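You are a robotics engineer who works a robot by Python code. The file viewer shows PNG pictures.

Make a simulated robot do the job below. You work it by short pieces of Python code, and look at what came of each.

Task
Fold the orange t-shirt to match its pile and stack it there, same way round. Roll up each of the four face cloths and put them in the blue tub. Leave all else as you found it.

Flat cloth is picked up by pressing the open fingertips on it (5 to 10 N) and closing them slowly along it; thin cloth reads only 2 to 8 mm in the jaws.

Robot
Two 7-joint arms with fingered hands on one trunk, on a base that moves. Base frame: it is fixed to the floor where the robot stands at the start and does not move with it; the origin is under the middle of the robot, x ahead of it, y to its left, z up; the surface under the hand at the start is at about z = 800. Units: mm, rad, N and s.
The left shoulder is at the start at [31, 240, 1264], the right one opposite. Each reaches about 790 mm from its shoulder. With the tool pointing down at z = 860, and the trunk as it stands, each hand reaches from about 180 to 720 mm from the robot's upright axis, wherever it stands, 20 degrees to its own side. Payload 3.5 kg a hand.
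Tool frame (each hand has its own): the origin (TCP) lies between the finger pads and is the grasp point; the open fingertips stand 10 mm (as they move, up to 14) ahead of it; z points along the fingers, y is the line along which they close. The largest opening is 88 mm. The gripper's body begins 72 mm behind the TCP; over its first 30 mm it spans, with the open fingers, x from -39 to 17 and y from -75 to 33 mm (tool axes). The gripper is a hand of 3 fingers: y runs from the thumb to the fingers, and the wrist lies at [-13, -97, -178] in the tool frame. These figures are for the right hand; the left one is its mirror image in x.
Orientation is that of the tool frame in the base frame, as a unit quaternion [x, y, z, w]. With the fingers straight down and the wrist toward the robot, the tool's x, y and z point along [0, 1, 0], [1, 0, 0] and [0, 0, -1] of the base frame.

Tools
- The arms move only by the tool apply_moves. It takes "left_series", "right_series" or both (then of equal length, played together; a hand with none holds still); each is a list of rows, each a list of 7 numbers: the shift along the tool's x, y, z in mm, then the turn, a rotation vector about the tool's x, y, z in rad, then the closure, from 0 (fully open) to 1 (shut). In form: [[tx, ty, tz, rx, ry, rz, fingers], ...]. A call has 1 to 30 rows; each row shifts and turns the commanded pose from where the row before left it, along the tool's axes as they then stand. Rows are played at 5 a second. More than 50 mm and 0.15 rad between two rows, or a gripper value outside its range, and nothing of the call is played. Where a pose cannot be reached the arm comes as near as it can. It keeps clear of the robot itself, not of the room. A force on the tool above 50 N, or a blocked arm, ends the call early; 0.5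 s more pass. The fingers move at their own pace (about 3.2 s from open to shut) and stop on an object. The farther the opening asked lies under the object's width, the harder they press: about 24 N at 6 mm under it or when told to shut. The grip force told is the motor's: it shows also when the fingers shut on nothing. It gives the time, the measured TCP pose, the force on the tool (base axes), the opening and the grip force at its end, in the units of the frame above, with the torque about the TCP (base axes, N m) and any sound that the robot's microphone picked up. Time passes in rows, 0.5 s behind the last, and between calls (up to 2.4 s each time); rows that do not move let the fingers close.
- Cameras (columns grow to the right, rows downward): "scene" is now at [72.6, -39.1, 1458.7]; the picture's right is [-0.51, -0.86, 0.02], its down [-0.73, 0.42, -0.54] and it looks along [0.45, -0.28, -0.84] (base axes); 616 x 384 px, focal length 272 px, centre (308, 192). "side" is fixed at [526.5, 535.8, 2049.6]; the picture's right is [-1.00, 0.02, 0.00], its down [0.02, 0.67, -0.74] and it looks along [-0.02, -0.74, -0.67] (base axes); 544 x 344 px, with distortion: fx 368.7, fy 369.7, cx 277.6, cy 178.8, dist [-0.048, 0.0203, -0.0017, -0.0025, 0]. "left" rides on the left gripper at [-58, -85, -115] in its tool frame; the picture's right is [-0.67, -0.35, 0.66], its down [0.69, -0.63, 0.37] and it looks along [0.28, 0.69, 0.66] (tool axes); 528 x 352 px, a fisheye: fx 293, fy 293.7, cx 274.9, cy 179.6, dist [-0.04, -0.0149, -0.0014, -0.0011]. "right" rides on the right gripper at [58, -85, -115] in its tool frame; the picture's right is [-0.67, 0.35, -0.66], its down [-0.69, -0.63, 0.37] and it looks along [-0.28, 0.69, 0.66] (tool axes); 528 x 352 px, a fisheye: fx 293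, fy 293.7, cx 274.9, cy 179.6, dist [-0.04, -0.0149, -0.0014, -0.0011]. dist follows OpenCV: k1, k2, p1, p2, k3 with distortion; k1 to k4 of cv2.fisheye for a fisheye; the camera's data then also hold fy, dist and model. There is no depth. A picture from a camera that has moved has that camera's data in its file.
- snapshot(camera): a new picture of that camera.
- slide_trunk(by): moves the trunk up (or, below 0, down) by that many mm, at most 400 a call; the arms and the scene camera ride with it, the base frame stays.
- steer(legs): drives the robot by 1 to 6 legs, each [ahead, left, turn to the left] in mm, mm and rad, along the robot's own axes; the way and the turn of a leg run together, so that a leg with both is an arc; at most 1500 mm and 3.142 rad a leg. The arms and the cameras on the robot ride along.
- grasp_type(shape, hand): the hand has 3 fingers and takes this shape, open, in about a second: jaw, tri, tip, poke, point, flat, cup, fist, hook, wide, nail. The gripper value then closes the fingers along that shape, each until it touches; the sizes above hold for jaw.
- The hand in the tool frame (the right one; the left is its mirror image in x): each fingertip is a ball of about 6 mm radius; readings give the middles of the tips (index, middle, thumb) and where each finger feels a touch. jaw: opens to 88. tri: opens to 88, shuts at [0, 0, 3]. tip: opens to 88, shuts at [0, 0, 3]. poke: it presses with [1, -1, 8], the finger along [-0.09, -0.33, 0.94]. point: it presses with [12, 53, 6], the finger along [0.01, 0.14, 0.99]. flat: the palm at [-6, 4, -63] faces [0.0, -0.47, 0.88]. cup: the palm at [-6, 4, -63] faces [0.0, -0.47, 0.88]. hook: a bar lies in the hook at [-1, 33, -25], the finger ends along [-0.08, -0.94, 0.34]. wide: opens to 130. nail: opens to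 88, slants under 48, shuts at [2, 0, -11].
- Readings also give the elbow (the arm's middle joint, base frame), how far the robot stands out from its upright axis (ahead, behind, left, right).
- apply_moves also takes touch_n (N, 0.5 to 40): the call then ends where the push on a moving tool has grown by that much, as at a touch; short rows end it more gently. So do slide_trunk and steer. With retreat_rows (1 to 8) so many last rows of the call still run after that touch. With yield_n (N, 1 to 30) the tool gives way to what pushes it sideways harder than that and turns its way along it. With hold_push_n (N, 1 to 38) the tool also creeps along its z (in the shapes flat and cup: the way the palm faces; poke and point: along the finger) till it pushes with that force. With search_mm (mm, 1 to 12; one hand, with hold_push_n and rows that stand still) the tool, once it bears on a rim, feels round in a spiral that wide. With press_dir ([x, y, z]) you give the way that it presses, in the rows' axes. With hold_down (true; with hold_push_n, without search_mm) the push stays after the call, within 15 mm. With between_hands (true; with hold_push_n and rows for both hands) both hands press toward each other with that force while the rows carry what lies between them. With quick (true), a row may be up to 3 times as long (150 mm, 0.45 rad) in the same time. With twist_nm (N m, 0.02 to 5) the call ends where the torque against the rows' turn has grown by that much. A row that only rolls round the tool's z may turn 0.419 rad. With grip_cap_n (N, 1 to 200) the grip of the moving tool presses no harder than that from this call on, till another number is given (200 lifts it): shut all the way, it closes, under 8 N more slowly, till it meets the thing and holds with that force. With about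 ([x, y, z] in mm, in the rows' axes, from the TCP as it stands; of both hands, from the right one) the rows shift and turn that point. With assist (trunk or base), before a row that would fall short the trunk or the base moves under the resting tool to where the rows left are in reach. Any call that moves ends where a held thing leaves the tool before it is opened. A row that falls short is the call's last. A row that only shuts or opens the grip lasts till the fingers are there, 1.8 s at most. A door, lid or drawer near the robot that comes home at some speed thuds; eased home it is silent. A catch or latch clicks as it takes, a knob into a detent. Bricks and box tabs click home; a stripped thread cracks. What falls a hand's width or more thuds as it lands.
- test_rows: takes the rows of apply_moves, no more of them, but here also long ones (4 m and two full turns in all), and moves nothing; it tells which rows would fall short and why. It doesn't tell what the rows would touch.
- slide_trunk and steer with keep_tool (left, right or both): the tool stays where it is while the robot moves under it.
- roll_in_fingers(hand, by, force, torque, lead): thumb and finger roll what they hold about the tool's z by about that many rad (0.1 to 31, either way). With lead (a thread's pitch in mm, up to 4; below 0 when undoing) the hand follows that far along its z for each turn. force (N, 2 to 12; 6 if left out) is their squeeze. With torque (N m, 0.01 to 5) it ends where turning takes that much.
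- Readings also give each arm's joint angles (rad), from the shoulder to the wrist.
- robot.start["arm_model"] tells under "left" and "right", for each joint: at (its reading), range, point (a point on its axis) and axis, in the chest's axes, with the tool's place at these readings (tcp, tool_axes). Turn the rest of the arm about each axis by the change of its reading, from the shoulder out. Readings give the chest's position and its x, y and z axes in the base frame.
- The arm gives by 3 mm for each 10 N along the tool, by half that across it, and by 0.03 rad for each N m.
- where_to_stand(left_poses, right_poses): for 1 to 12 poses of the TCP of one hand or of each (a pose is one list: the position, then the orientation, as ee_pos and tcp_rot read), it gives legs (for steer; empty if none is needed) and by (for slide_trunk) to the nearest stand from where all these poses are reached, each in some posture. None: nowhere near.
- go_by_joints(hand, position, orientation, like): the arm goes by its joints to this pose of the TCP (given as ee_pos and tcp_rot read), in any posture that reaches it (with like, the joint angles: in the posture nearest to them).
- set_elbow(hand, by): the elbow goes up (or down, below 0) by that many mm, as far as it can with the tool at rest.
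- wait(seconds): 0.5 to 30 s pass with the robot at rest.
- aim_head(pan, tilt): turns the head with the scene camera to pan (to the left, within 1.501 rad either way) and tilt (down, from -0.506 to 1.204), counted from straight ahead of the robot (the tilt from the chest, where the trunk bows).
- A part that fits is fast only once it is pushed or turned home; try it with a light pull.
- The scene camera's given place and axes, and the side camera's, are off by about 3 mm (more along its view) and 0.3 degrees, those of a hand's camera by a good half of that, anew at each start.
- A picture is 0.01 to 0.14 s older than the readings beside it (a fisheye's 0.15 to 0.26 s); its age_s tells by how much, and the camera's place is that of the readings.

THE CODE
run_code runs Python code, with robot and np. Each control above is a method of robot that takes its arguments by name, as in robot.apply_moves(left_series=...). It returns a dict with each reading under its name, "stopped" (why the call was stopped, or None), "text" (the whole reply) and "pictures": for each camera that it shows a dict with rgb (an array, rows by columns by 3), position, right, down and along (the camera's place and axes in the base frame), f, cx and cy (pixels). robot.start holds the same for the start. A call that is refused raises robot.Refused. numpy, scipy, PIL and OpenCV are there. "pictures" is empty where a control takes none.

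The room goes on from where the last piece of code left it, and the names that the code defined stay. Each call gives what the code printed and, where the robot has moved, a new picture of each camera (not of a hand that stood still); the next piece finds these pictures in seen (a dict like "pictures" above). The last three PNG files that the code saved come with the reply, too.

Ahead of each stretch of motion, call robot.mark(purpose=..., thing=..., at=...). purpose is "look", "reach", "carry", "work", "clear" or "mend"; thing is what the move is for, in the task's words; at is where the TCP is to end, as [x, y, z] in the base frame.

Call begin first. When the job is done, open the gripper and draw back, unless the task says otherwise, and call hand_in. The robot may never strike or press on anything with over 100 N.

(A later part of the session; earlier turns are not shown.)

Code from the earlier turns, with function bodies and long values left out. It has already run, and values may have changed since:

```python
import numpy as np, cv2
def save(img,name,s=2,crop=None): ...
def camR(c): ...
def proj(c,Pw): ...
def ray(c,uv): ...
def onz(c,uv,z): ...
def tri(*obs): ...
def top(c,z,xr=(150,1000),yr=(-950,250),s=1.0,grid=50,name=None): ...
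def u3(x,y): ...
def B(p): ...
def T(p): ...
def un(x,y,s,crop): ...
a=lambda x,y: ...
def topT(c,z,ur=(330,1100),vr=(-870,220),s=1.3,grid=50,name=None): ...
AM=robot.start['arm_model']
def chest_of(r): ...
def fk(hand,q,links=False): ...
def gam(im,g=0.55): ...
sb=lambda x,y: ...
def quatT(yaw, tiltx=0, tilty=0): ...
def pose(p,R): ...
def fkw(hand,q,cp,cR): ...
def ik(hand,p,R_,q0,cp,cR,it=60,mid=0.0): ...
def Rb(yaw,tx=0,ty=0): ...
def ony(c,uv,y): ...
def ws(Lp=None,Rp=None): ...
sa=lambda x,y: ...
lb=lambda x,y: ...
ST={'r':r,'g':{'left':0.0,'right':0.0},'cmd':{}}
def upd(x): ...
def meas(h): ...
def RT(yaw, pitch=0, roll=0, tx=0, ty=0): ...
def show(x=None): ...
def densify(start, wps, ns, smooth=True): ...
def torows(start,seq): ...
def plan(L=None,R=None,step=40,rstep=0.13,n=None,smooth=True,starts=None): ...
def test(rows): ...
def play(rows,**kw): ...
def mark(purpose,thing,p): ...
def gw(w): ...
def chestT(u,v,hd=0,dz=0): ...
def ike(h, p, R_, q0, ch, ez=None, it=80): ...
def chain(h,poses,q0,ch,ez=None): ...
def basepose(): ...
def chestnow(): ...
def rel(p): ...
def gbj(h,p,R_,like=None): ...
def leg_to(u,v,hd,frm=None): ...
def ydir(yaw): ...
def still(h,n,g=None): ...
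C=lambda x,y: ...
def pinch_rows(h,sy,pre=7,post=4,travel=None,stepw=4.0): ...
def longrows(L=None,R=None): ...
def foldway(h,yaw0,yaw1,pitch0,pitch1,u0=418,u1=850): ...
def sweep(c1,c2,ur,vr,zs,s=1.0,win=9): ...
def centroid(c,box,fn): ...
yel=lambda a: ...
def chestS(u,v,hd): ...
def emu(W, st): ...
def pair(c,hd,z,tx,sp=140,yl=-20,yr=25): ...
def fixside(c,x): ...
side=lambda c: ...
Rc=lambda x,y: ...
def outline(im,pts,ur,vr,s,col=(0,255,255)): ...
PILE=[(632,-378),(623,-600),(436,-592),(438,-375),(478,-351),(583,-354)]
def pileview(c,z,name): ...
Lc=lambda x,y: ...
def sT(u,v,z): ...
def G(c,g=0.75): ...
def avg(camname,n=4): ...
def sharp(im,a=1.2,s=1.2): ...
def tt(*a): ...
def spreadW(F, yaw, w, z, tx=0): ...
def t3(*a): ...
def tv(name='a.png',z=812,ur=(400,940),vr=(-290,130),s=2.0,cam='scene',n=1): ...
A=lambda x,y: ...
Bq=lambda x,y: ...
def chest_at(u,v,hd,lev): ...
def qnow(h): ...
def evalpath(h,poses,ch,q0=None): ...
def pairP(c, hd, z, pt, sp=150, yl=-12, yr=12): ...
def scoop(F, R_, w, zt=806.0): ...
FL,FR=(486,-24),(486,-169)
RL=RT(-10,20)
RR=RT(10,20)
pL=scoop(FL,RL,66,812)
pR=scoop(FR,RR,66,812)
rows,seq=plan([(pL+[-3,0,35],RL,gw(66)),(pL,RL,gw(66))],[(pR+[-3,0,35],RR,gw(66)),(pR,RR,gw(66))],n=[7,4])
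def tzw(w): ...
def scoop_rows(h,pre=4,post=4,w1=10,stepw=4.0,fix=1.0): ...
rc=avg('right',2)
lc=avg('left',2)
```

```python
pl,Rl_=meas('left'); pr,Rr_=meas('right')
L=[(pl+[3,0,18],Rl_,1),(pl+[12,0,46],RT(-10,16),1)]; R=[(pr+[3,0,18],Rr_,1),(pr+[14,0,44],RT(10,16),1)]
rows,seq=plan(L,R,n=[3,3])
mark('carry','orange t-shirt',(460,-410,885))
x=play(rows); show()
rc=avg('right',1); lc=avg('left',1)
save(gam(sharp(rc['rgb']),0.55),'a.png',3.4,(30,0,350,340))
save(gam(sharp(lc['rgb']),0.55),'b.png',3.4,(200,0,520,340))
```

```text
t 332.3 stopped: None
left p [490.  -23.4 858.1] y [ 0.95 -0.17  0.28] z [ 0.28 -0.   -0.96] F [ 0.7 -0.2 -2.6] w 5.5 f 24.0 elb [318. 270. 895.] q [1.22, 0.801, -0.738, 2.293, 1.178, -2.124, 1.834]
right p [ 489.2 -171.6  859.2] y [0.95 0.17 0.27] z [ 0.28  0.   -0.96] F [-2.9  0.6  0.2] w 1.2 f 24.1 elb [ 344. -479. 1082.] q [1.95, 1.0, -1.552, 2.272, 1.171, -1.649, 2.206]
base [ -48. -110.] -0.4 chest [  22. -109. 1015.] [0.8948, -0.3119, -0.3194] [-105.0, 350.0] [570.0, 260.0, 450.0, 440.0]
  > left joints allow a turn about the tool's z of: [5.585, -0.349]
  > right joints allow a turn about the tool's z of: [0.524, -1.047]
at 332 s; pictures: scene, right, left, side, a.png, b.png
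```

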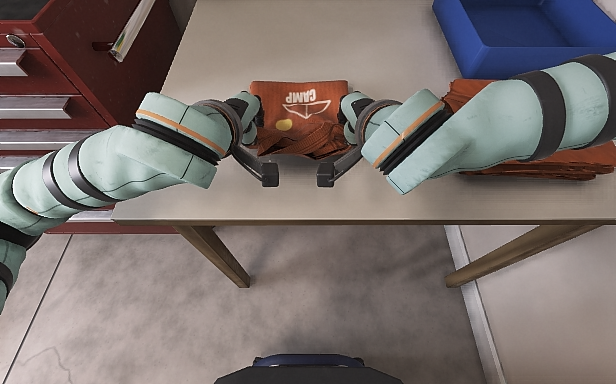

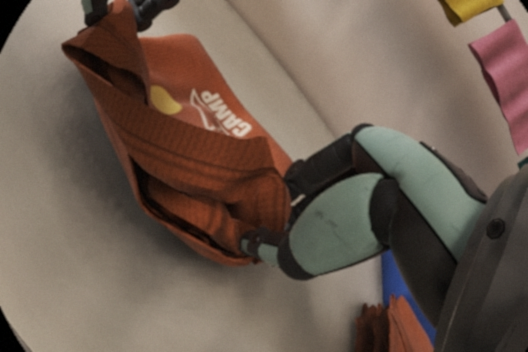

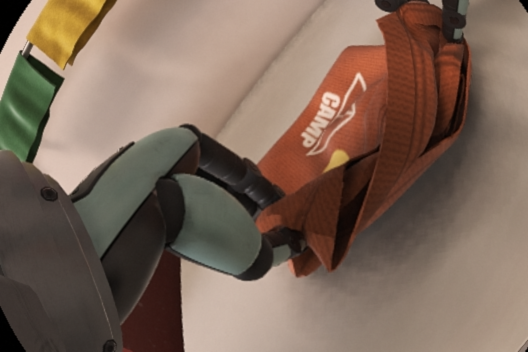

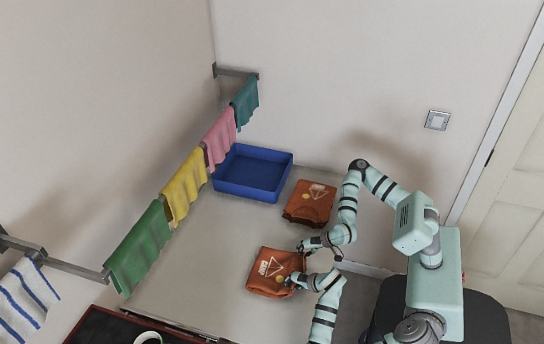

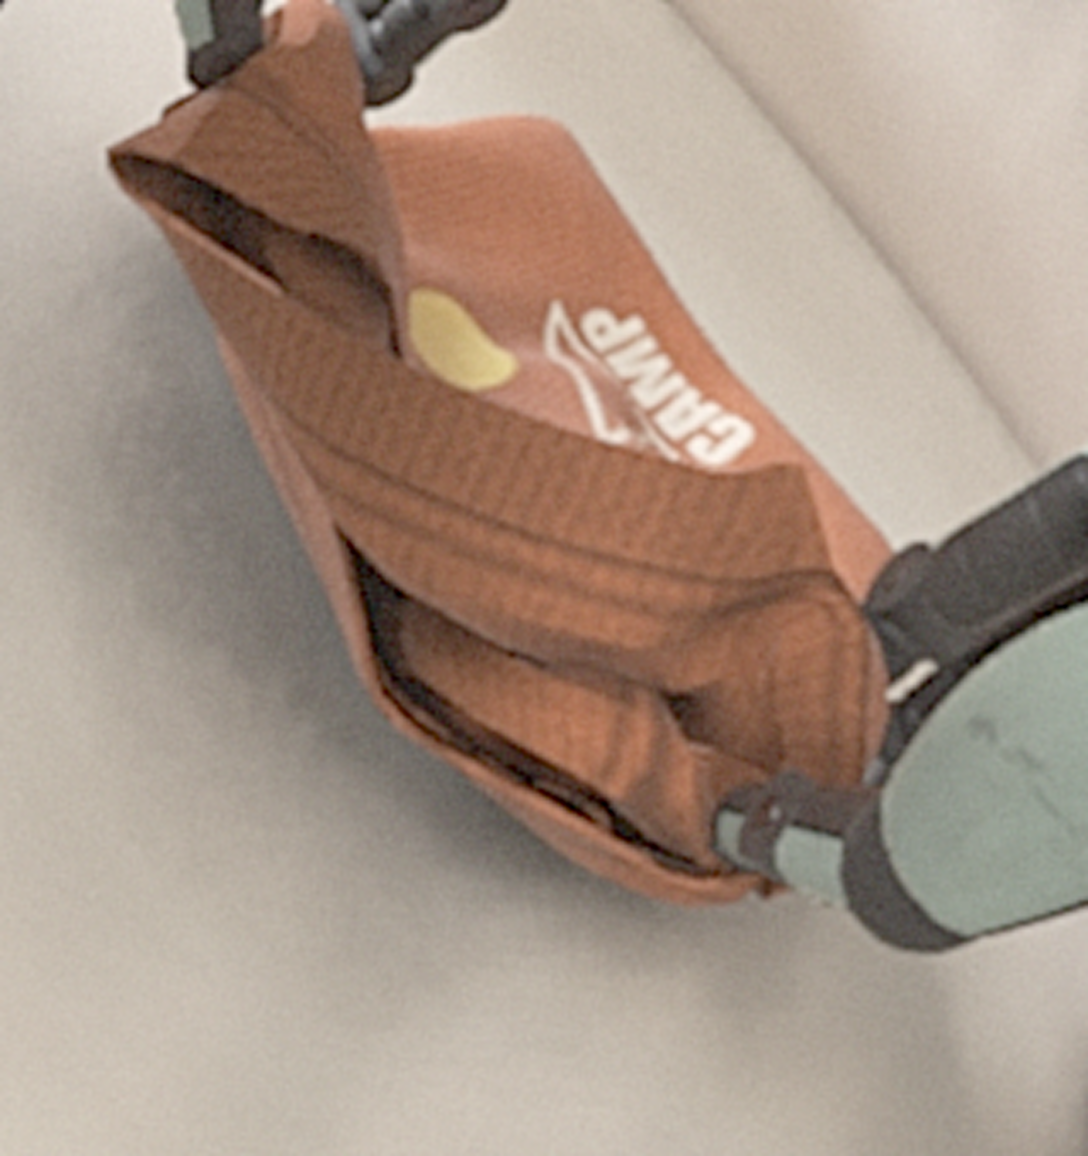

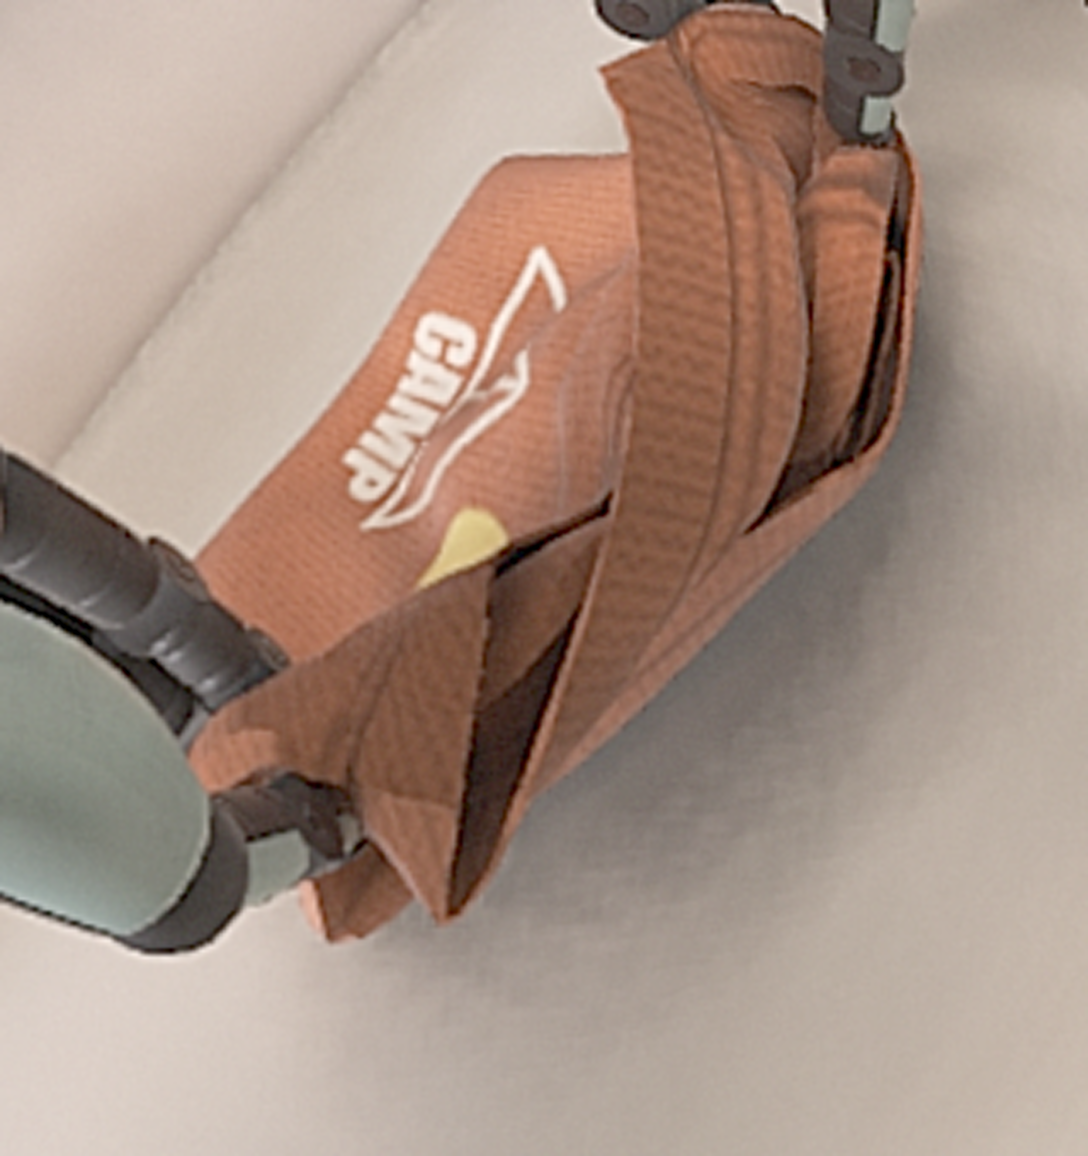

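```python
pl,Rl_=meas('left'); pr,Rr_=meas('right')
L=[((535,pl[1],935),RT(-11,15),1)]; R=[((535,pr[1],935),RT(11,15),1)]
rows,seq=plan(L,R,n=[5])
x=play(rows)
x=upd(robot.slide_trunk(by=140)); show()
```

```text
t 336.5 stopped: None
left p [ 537.3  -23.  1072.8] y [ 0.95 -0.19  0.25] z [ 0.25  0.   -0.97] F [-0.4  0.3  0.5] w 5.5 f 23.9 elb [ 289.  254. 1126.] q [1.299, 0.764, -0.794, 1.848, 1.222, -1.775, 1.492]
right p [ 537.1 -171.2 1072.3] y [0.95 0.19 0.25] z [ 0.26 -0.   -0.97] F [-3.5  1.  -0.3] w 0.0 f 24.1 elb [ 294. -469. 1209.] q [1.604, 0.859, -1.208, 1.824, 1.258, -1.524, 1.658]
base [ -48. -110.] -0.4 chest [ -37. -109. 1168.] [0.9373, -0.3267, -0.1218] [-245.0, 210.0] [620.0, 260.0, 430.0, 420.0]
at 337 s; pictures: scene, right, left, side
```

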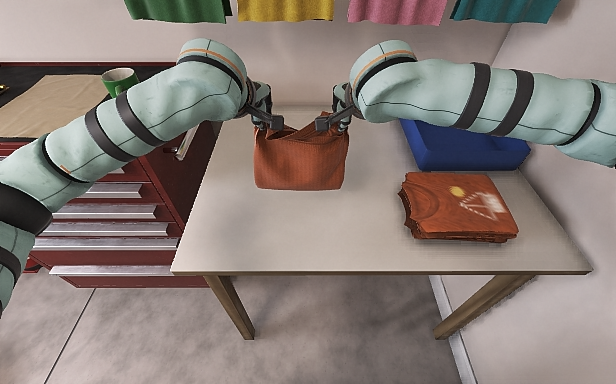

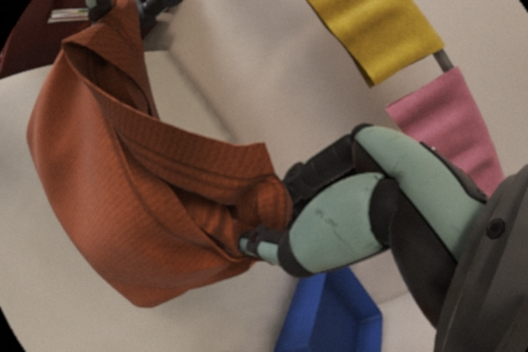

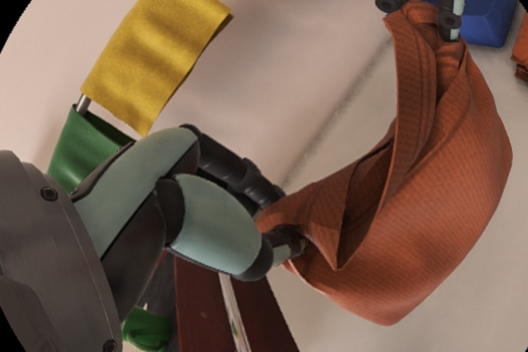

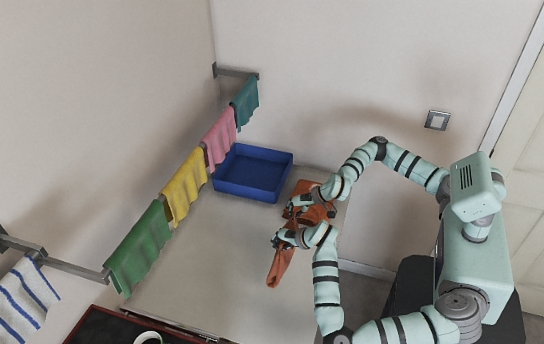

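```python
lg=leg_to(118,-97,-60); print(lg)
x=upd(robot.steer(legs=[lg])); show()
pl,Rl_=meas('left'); pr,Rr_=meas('right'); print(np.linalg.norm(pl-pr))
def PP(lst,**k):
    W=[pairP(c,hd,z,pt,**k) for c,hd,z,pt in lst]; return [w[0] for w in W],[w[1] for w in W]
L,R=PP([((533,-612),-90,1070,15),((533,-590),-90,1035,16),((533,-500),-90,965,18),((533,-412),-90,885,20),((533,-360),-90,880,10)],sp=149,yl=-11,yr=14)
test(longrows(L,R))
```

```text
[143.12678576613266, 98.67320238163559, -1.0405554383275146]
t 340.5 stopped: None
left p [ 486.8 -555.7 1075.2] y [ 0.32 -0.92  0.25] z [ 0.13 -0.22 -0.97] F [-1.  -1.  -1.4] w 5.2 f 24.4 elb [ 602. -203. 1127.] q [1.3, 0.766, -0.794, 1.852, 1.225, -1.78, 1.497]
right p [ 358.9 -630.6 1074.7] y [ 0.64 -0.72  0.25] z [ 0.13 -0.23 -0.97] F [-0.4  2.  -0.1] w 0.0 f 24.0 elb [ -21. -572. 1210.] q [1.607, 0.86, -1.206, 1.826, 1.262, -1.525, 1.658]
base [116. -97.] -59.9 chest [ 123. -104. 1168.] [0.1915, -0.9741, -0.1203] [-245.0, 210.0] [620.0, 250.0, 430.0, 420.0]
148.24513482742023
5 rows; ['every row is in reach']
at 341 s; pictures: scene, right, left, side
```

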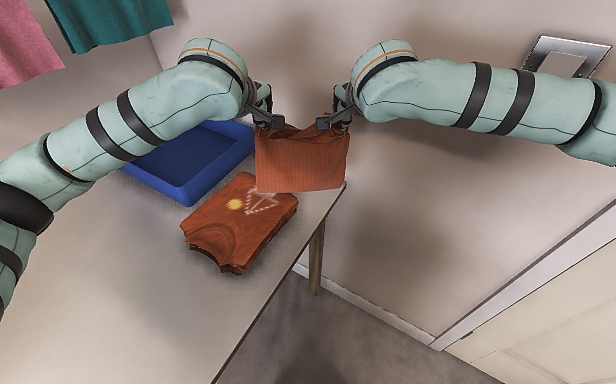

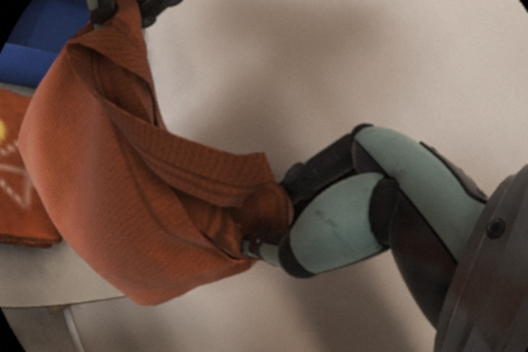

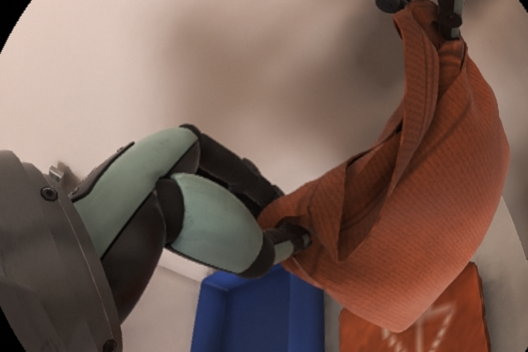

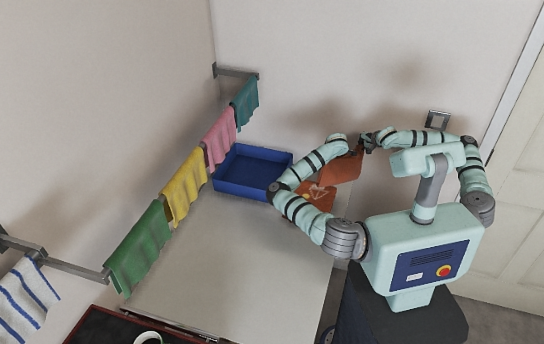

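```python
sc=seen['scene']; rc=seen['right']; lc=seen['left']; sd=side(seen['side'])
d=dict(sc); d['rgb']=gam(sharp(sc['rgb'],.6),0.7); topT(d,853,(400,680),(-660,-320),3.0,name='a.png')
print(PILE)
# bottom corners of the hanging packet
print('R bottom',t3((sc,(342,187)),(rc,(145,305))))
print('L bottom',t3((sc,(258,191)),(lc,(398,331))))
save(gam(sharp(sc['rgb']),0.7),'b.png',6,(170,90,370,280))
```

```text
[(632, -378), (623, -600), (436, -592), (438, -375), (478, -351), (583, -354)]
R bottom (array([ 351.1, -667.9,  865.8]), [0.2, 0.2])
L bottom (array([ 520.6, -536.4,  884.3]), [4.9, 4.9])
at 341 s; pictures: a.png, b.png
```

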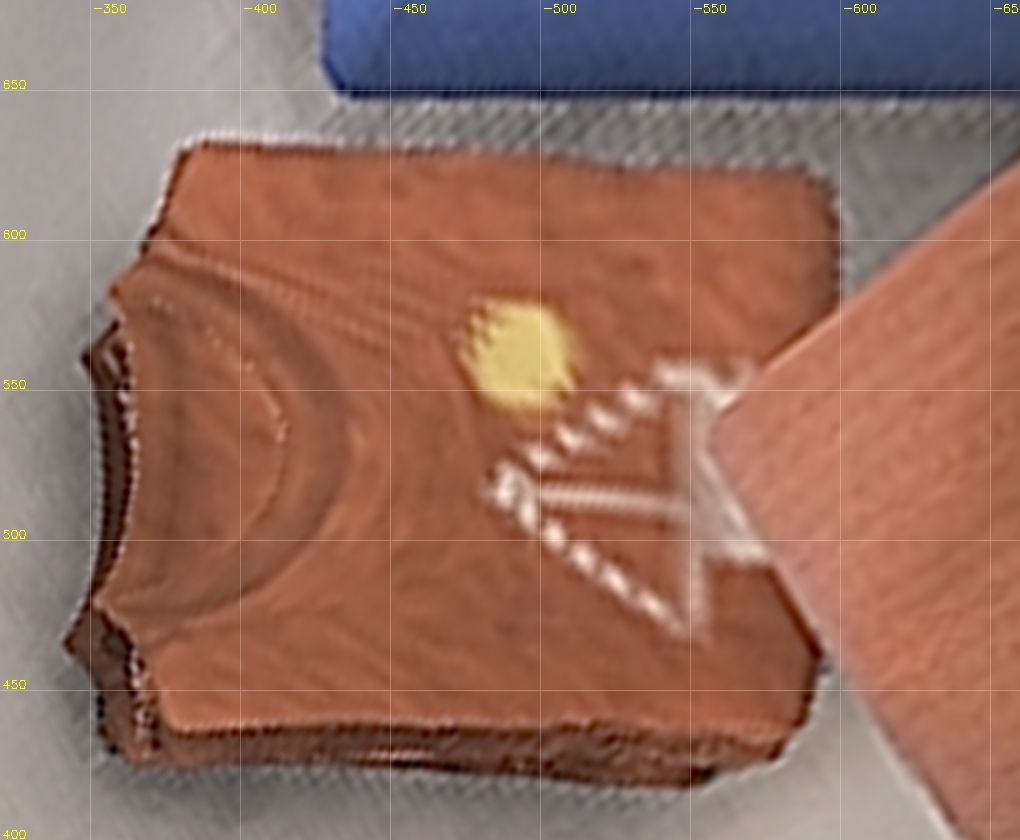

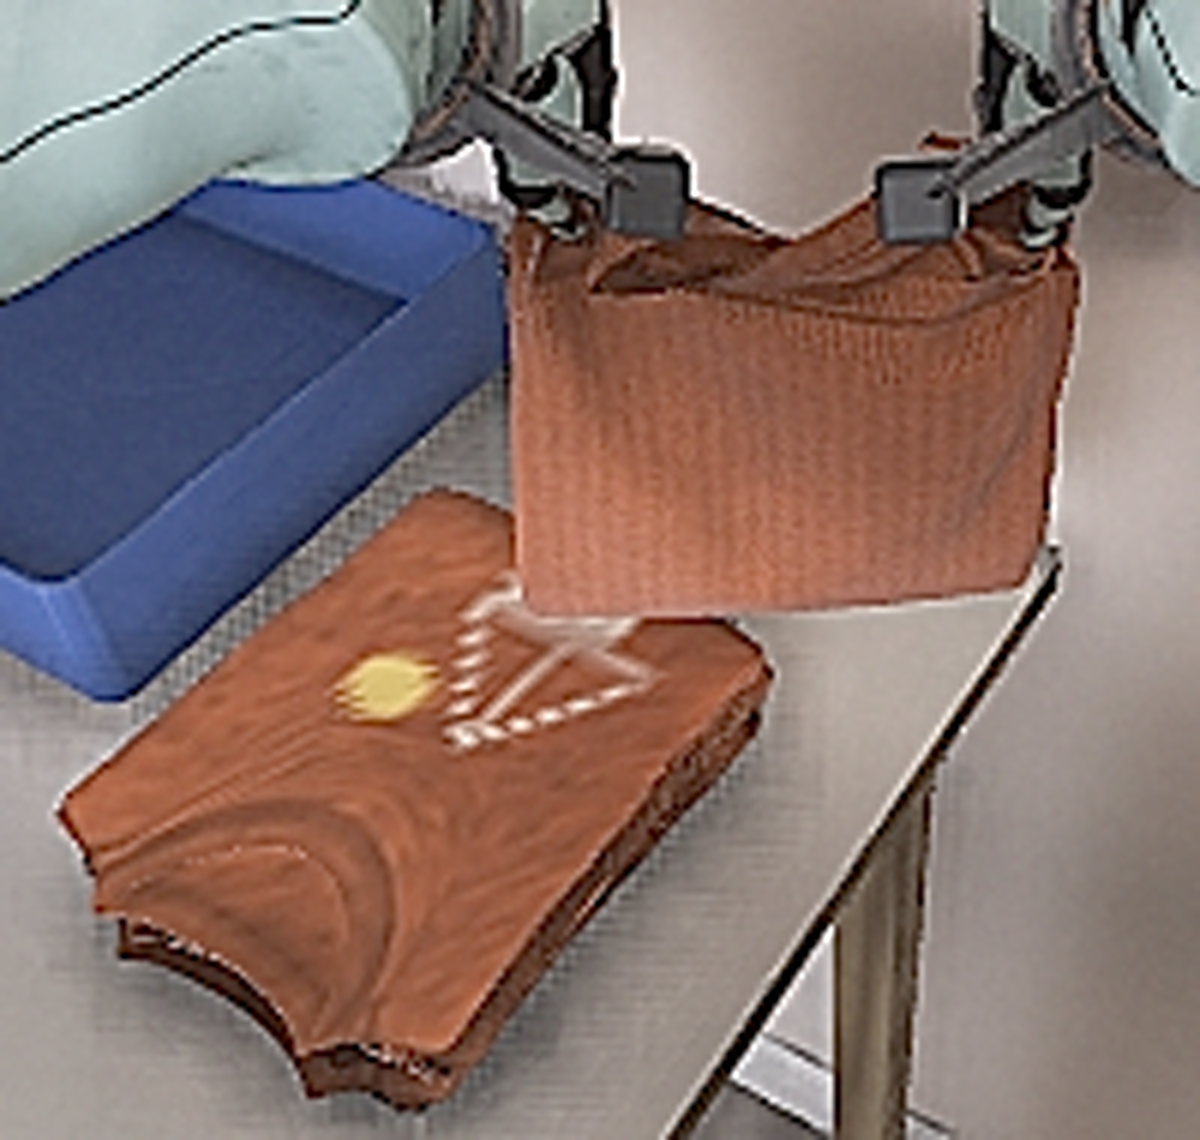

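```python
k=dict(sp=149,yl=-11,yr=13)
L,R=PP([((470,-600),-74,1088,15),((523,-594),-91,1084,15),((523,-574),-91,1050,16),((525,-518),-91,1000,18),((526,-458),-91,940,20),((527,-413),-91,880,22)],**k)
rows,seq=plan(L,R,n=[4,4,3,4,4,5])
d=[np.linalg.norm(a[0]-b[0]) for a,b in zip(seq['left'],seq['right'])]; print(min(d),max(d))
if test(rows):
    mark('carry','orange t-shirt',R[-1][0])
    x=play(rows); show()
    sc=avg('scene',2)
    d=dict(sc); d['rgb']=gam(sharp(sc['rgb'],.6),0.7); topT(d,875,(400,680),(-660,-320),3.0,name='a.png')
    sd=side(avg('side',2)); d=dict(sd); d['rgb']=gam(sharp(sd['rgb'],.6),0.7); topT(d,875,(400,680),(-660,-320),3.0,name='b.png')
```

```text
148.64084072156965 149.08341665860868
24 rows; ['every row is in reach']
t 347.5 stopped: None
left p [ 602. -414.  880.] y [-0.2  -0.91  0.37] z [-0.01 -0.37 -0.93] F [-1.  -1.9  2. ] w 4.1 f 24.0 elb [ 609.   26. 1013.] q [0.36, 1.03, -0.367, 1.852, 1.436, -0.707, -0.15]
right p [ 454.1 -411.8  880.6] y [ 0.21 -0.91  0.37] z [-0.01 -0.38 -0.93] F [-1.5  0.2  8.1] w 0.0 f 23.5 elb [ 203. -421. 1108.] q [1.581, -0.126, -1.621, 1.314, 1.492, -2.388, 2.99]
base [116. -97.] -59.9 chest [ 124. -102. 1168.] [0.1915, -0.9742, -0.1197] [-245.0, 210.0] [550.0, 250.0, 560.0, 320.0]
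  > left joints allow a turn about the tool's z of: [4.014, -1.047]
  > right joints allow a turn about the tool's z of: [0.0, -3.142]
at 348 s; pictures: scene, right, left, side, a.png, b.png
```

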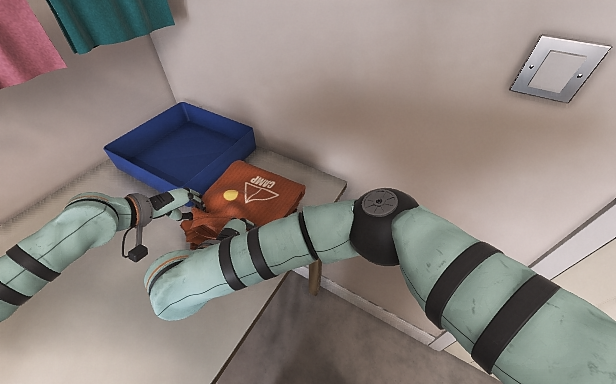

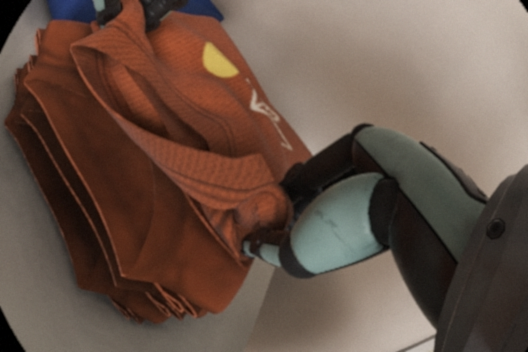

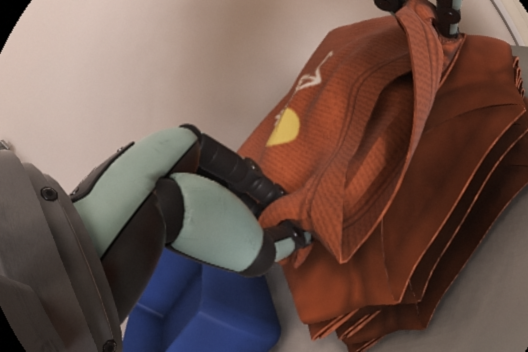

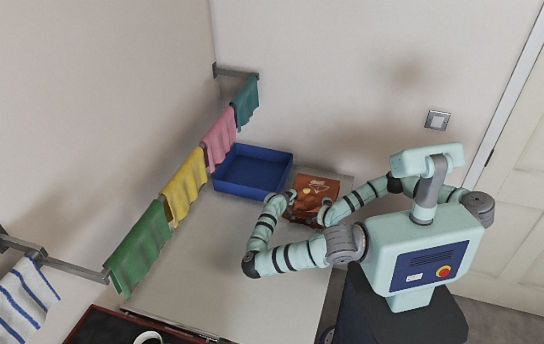

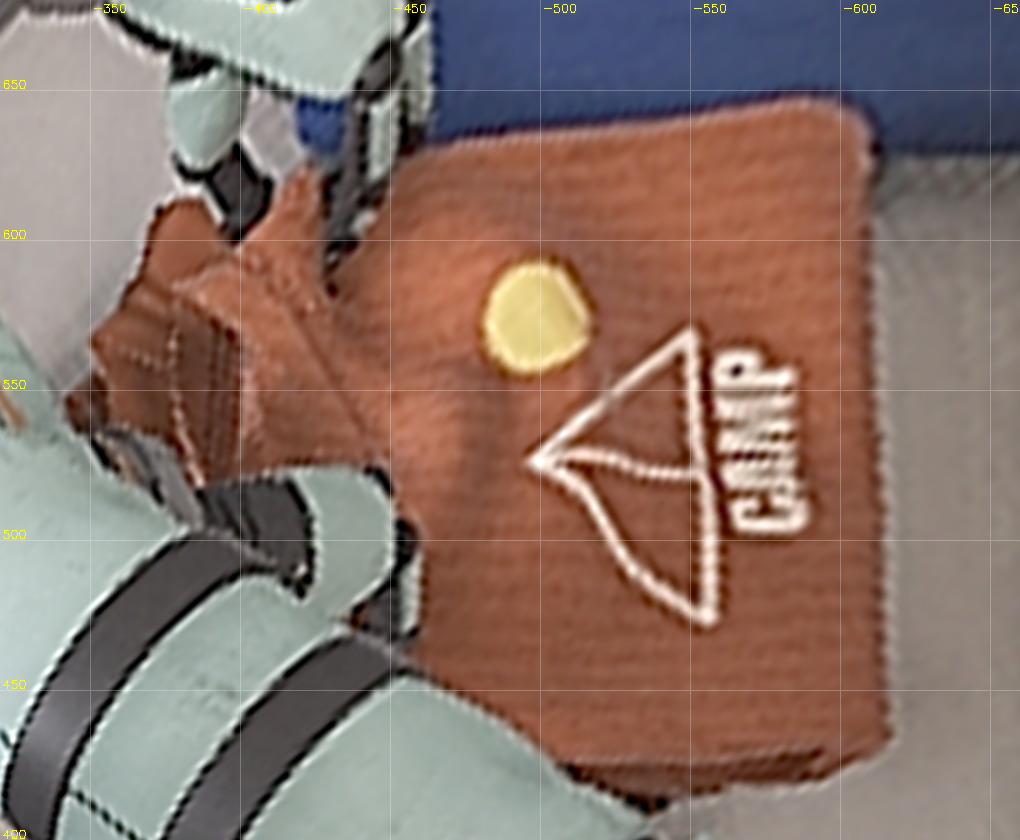

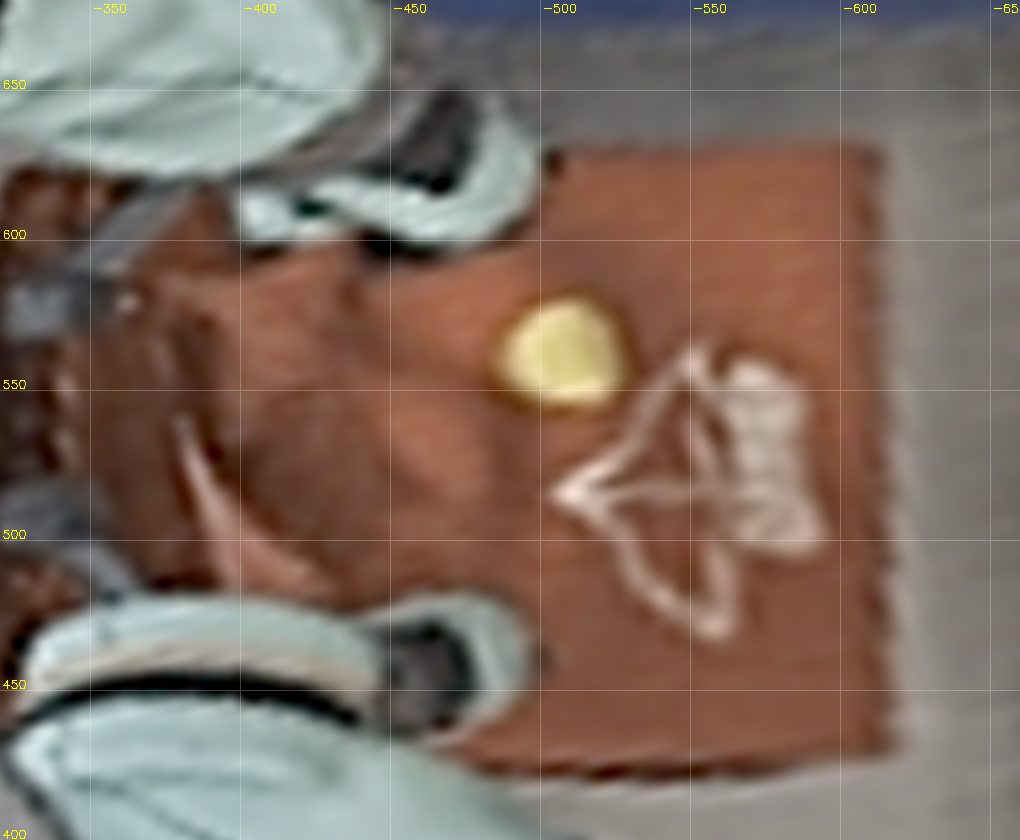

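```python
def PPg(lst,**k):
    L=[];R=[]
    for c,hd,z,pt,g in lst:
        a,b=pairP(c,hd,z,pt,**k); L.append((a[0],a[1],g)); R.append((b[0],b[1],g))
    return L,R
k=dict(sp=149,yl=-11,yr=17)
L,R=PPg([((528,-404),-91,882,21,1),((528,-400),-91,886,18,gw(26)),((528,-376),-91,884,12,gw(28)),((528,-348),-91,884,7,gw(28)),((528,-345),-91,940,4,gw(30))],**k)
rows,seq=plan(L,R,n=[2,4,3,3,3])
if test(rows):
    mark('clear','orange t-shirt',R[-1][0])
    x=play(rows); show()
    rc=avg('right',2); lc=avg('left',2); sc=avg('scene',2)
    save(gam(sharp(rc['rgb']),0.65),'a.png',3.2,(0,0,340,352))
    save(gam(sharp(lc['rgb']),0.65),'b.png',3.2,(188,0,528,352))
    sd=side(avg('side',2)); d=dict(sd); d['rgb']=gam(sharp(sd['rgb'],.6),0.7); topT(d,878,(400,680),(-660,-320),3.0,name='c.png')
```

```text
15 rows; ['every row is in reach']
t 351.7 stopped: None
left p [ 602.9 -347.3  938.3] y [-0.21 -0.98  0.07] z [ 0.   -0.07 -1.  ] F [ 0.1  0.4 -0.1] w 27.0 f 0.1 elb [ 641.   45. 1106.] q [0.452, 1.353, -0.37, 2.032, 1.702, -1.051, 0.183]
right p [ 451.7 -343.7  938.6] y [ 0.28 -0.96  0.07] z [-0.   -0.07 -1.  ] F [0.5 2.2 0.6] w 29.3 f 0.1 elb [ 209. -429. 1194.] q [1.859, -0.031, -1.536, 1.52, 1.784, -2.107, 2.909]
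base [116. -97.] -59.9 chest [ 125. -102. 1168.] [0.1914, -0.9741, -0.1204] [-245.0, 210.0] [510.0, 250.0, 600.0, 310.0]
  > left joints allow a turn about the tool's z of: [4.363, -1.745]
  > right joints allow a turn about the tool's z of: [0.0, -3.316]
at 352 s; pictures: scene, right, left, side, a.png, b.png, c.png
```

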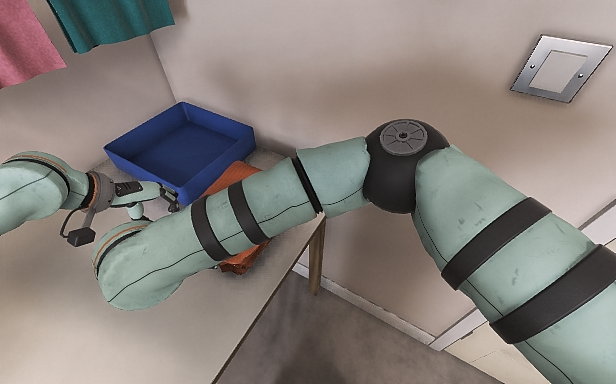

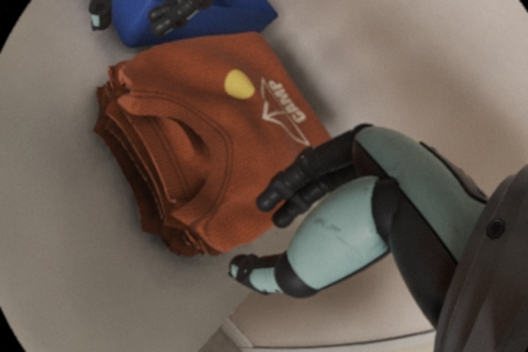

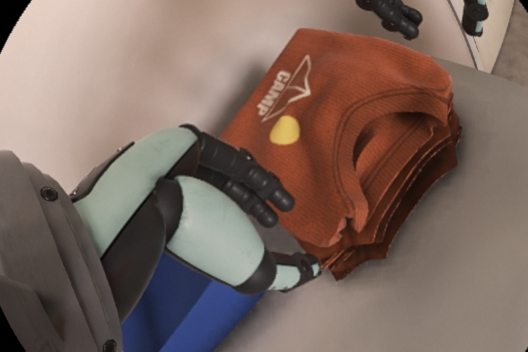

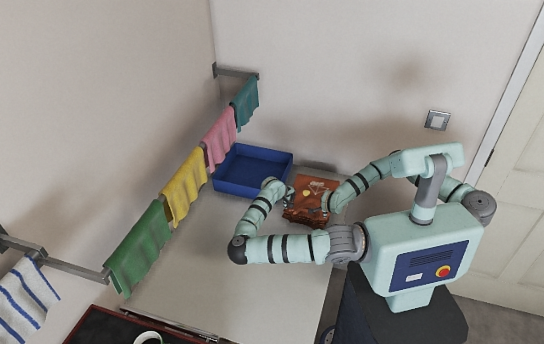

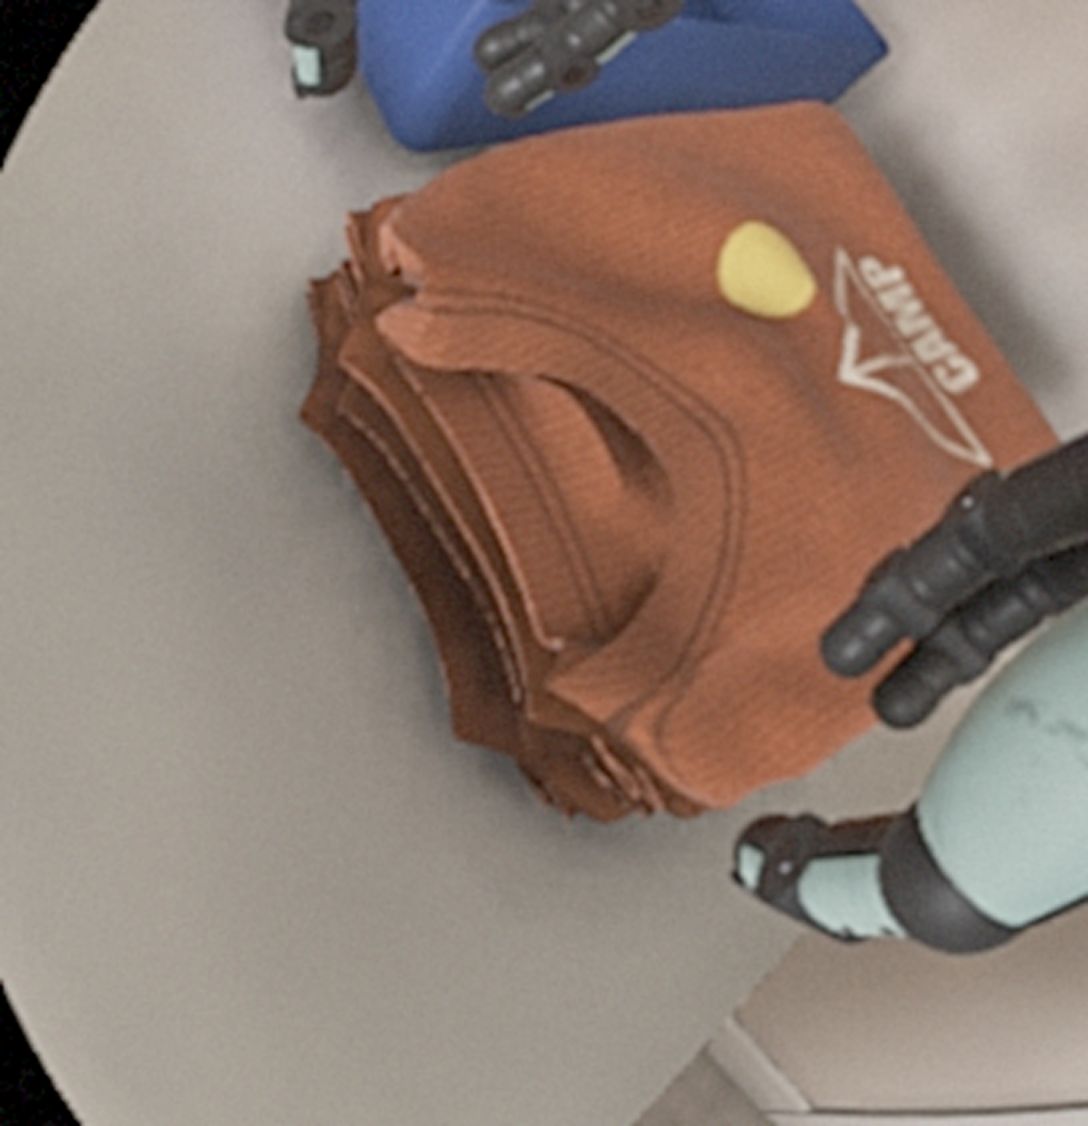

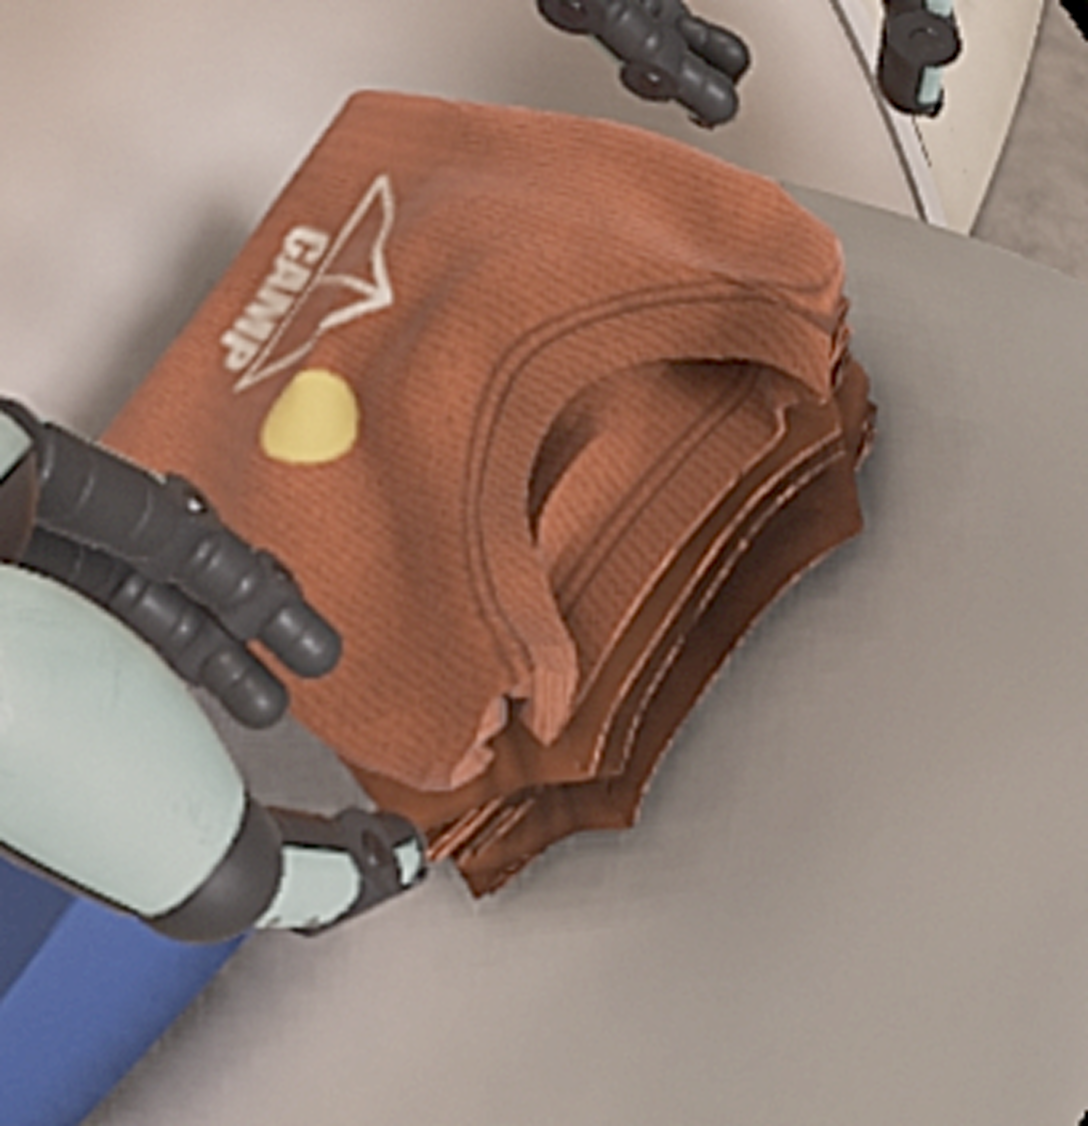

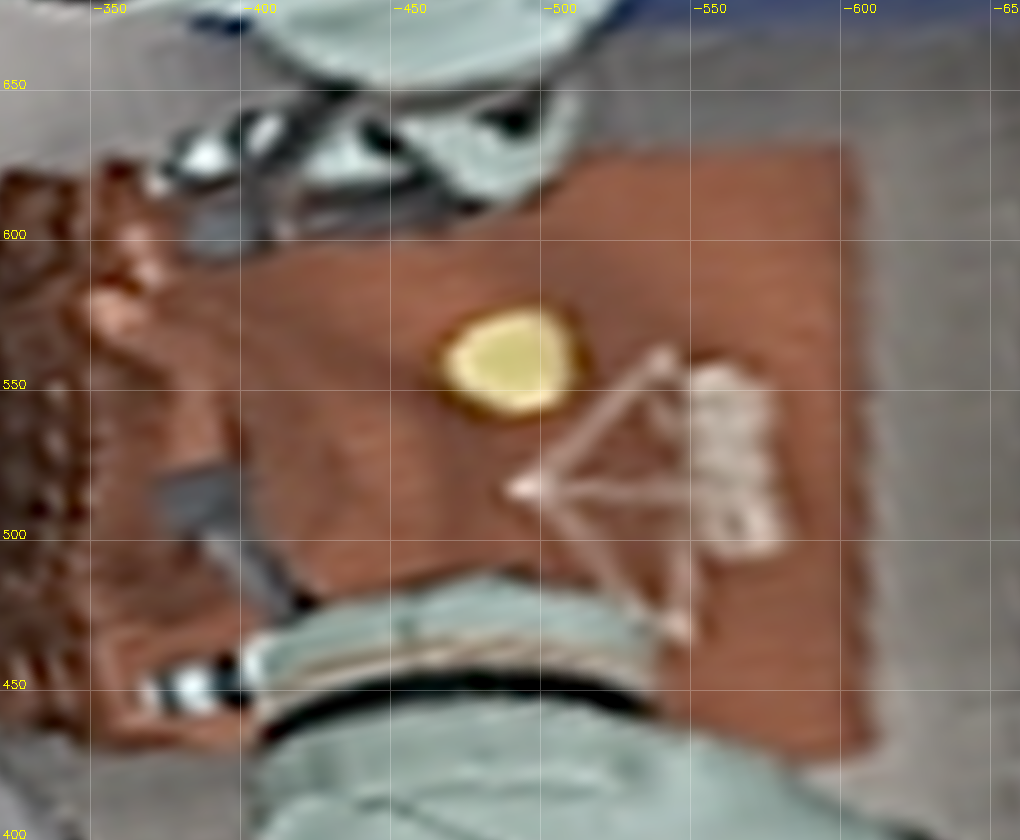

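```python
def pathcheck(stand,lev,lst,k,q0=None,verbose=True):
    ch=chest_at(*stand,lev); qs={}
    for i,h in enumerate(('left','right')):
        q=np.array(q0[h]) if q0 else qnow(h); lo,hi=np.array(AM[h]['range']).T
        for c,hd,z,pt in lst:
            p,R_,g=pairP(c,hd,z,pt,**k)[i]
            q,e,pts=ike(h,p,R_,q,ch,None,it=60)
            if verbose: print(h[0],c,z,pt,'e%.0f'%e,'m%.2f'%min((q-lo).min(),(hi-q).min()),q.round(1),'elb',pts[3].round(0))
        qs[h]=q
    return qs
QN={'left':[1.3,0.77,-0.79,1.85,1.22,-1.78,1.5],'right':[1.6,0.86,-1.2,1.83,1.26,-1.52,1.66]}
vc=-59
lst=[((660,vc),0,1020,30),((740,vc),0,1080,70),((820,vc),0,1110,110),((860,vc),0,1178,120),((760,vc),0,1220,85),((680,vc),0,1200,45),((740,vc),0,1100,20),((640,vc),0,960,10),((530,vc),0,825,-5),((580,vc),0,830,-45),((700,vc),0,830,-45)]
pathcheck((135,vc,0),-90,lst,dict(sp=156,yl=-12,yr=12),QN)
```

```text
l (660, -59) 1020 30 e0 m0.31 [ 1.1  0.8 -0.9  2.2  0.7 -1.8  1.7] elb [ 446.  327. 1061.]
l (740, -59) 1080 70 e0 m0.56 [ 1.2  0.8 -1.2  1.9 -0.2 -1.5  2. ] elb [ 457.  325. 1082.]
l (820, -59) 1110 110 e0 m0.25 [ 1.3  0.5 -1.4  1.  -0.9 -1.7  2.7] elb [ 488.  230. 1073.]
l (860, -59) 1178 120 e1 m0.03 [ 1.3  0.2 -0.9  0.5 -1.6 -1.6  3. ] elb [ 491.  158. 1070.]
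l (760, -59) 1220 85 e0 m0.63 [ 1.1  0.7 -0.8  1.9 -0.5 -1.1  1.5] elb [ 458.  297. 1051.]
l (680, -59) 1200 45 e0 m0.33 [ 1.2  0.5 -0.5  2.2  0.8 -2.   1.4] elb [ 478.  265. 1069.]
l (740, -59) 1100 20 e0 m0.72 [ 1.2  0.5 -0.5  1.8  1.  -1.9  1.3] elb [ 479.  249. 1060.]
l (640, -59) 960 10 e0 m0.42 [ 0.8  0.5 -0.6  2.1  1.  -2.   1.4] elb [413. 275. 972.]
l (530, -59) 825 -5 e0 m0.35 [ 0.5  0.5 -0.8  2.2  0.9 -2.   1.5] elb [332. 295. 919.]
l (580, -59) 830 -45 e0 m0.65 [ 0.9  0.4 -0.7  1.4  1.8 -2.2  1.5] elb [434. 247. 984.]
l (700, -59) 830 -45 e0 m0.34 [ 1.4  0.2 -0.7  0.4  1.6 -1.8  0.8] elb [ 493.  135. 1082.]
r (660, -59) 1020 30 e0 m0.29 [ 1.4  0.9 -1.3  2.2  0.8 -1.7  2. ] elb [ 462. -455. 1147.]
r (740, -59) 1080 70 e0 m0.55 [ 1.4  0.9 -1.5  2.  -0.1 -1.7  2.2] elb [ 473. -435. 1140.]
r (820, -59) 1110 110 e0 m0.15 [ 1.4  0.5 -1.6  1.1 -0.6 -1.9  2.9] elb [ 497. -340. 1098.]
r (860, -59) 1178 120 e1 m0.03 [ 1.3  0.3 -0.9  0.5 -1.6 -1.6  3. ] elb [ 491. -276. 1069.]
r (760, -59) 1220 85 e0 m0.62 [ 1.1  0.7 -0.8  1.9 -0.5 -1.1  1.6] elb [ 457. -416. 1055.]
r (680, -59) 1200 45 e0 m0.32 [ 1.2  0.6 -0.5  2.2  0.8 -2.   1.4] elb [ 477. -397. 1085.]
r (740, -59) 1100 20 e0 m0.71 [ 1.2  0.6 -0.5  1.8  1.  -1.9  1.3] elb [ 480. -379. 1074.]
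r (640, -59) 960 10 e0 m0.41 [ 0.8  0.6 -0.7  2.1  1.  -2.   1.5] elb [ 419. -407.  990.]
r (530, -59) 825 -5 e0 m0.34 [ 0.6  0.6 -0.8  2.2  0.9 -1.9  1.6] elb [ 344. -424.  935.]
r (580, -59) 830 -45 e0 m0.71 [ 0.9  0.5 -0.7  1.4  1.8 -2.2  1.5] elb [ 437. -370.  993.]
r (700, -59) 830 -45 e0 m0.37 [ 1.3  0.2 -0.7  0.4  1.7 -1.8  0.8] elb [ 493. -256. 1080.]
at 352 s; pictures: none, as the robot has not moved
```

```python
b,h0=basepose()
c=(b+ydir(-60)*520)[:2]
k=dict(sp=160,yl=-12,yr=12)
L,R=PPg([((490,-400),-82,985,10,gw(34)),(c,-60,1030,32,gw(44))],**k)
rows,seq=plan(L,R,n=[3,6])
if test(rows):
    mark('reach','yellow face cloth',(860,-137,1170))
    x=play(rows)
    x=upd(robot.steer(legs=[leg_to(140,-59,0)])); show()
    sc=avg('scene',2); save(gam(sharp(sc['rgb'],.6),0.8),'a.png',2)
    sd=side(avg('side',2)); d=dict(sd); d['rgb']=gam(sharp(sd['rgb'],.6),0.7); topT(d,878,(400,680),(-660,-320),3.0,name='b.png')
    d=dict(sc); d['rgb']=gam(sharp(sc['rgb'],.6),0.7); topT(d,878,(400,680),(-660,-320),3.0,name='c.png')
```

```text
9 rows; ['every row is in reach']
t 357.4 stopped: None
left p [ 660.4   17.9 1030.6] y [ 0.83 -0.21  0.52] z [ 0.53 -0.   -0.85] F [ 0.5 -0.5 -0.8] w 42.3 f 0.0 elb [ 428.  305. 1012.] q [0.909, 0.63, -0.735, 2.224, 0.653, -1.852, 1.497]
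right p [ 660.6 -142.9 1029. ] y [0.83 0.2  0.51] z [ 0.53 -0.   -0.85] F [-4.   0.3  1.6] w 43.5 f 0.0 elb [ 468. -446. 1226.] q [1.669, 0.99, -1.604, 2.26, 0.784, -1.648, 2.225]
base [141. -58.] 0.0 chest [ 151.  -59. 1169.] [0.9399, -0.3198, -0.1201] [-245.0, 209.0] [560.0, 260.0, 430.0, 460.0]
at 357 s; pictures: scene, right, left, side, a.png, b.png, c.png
```

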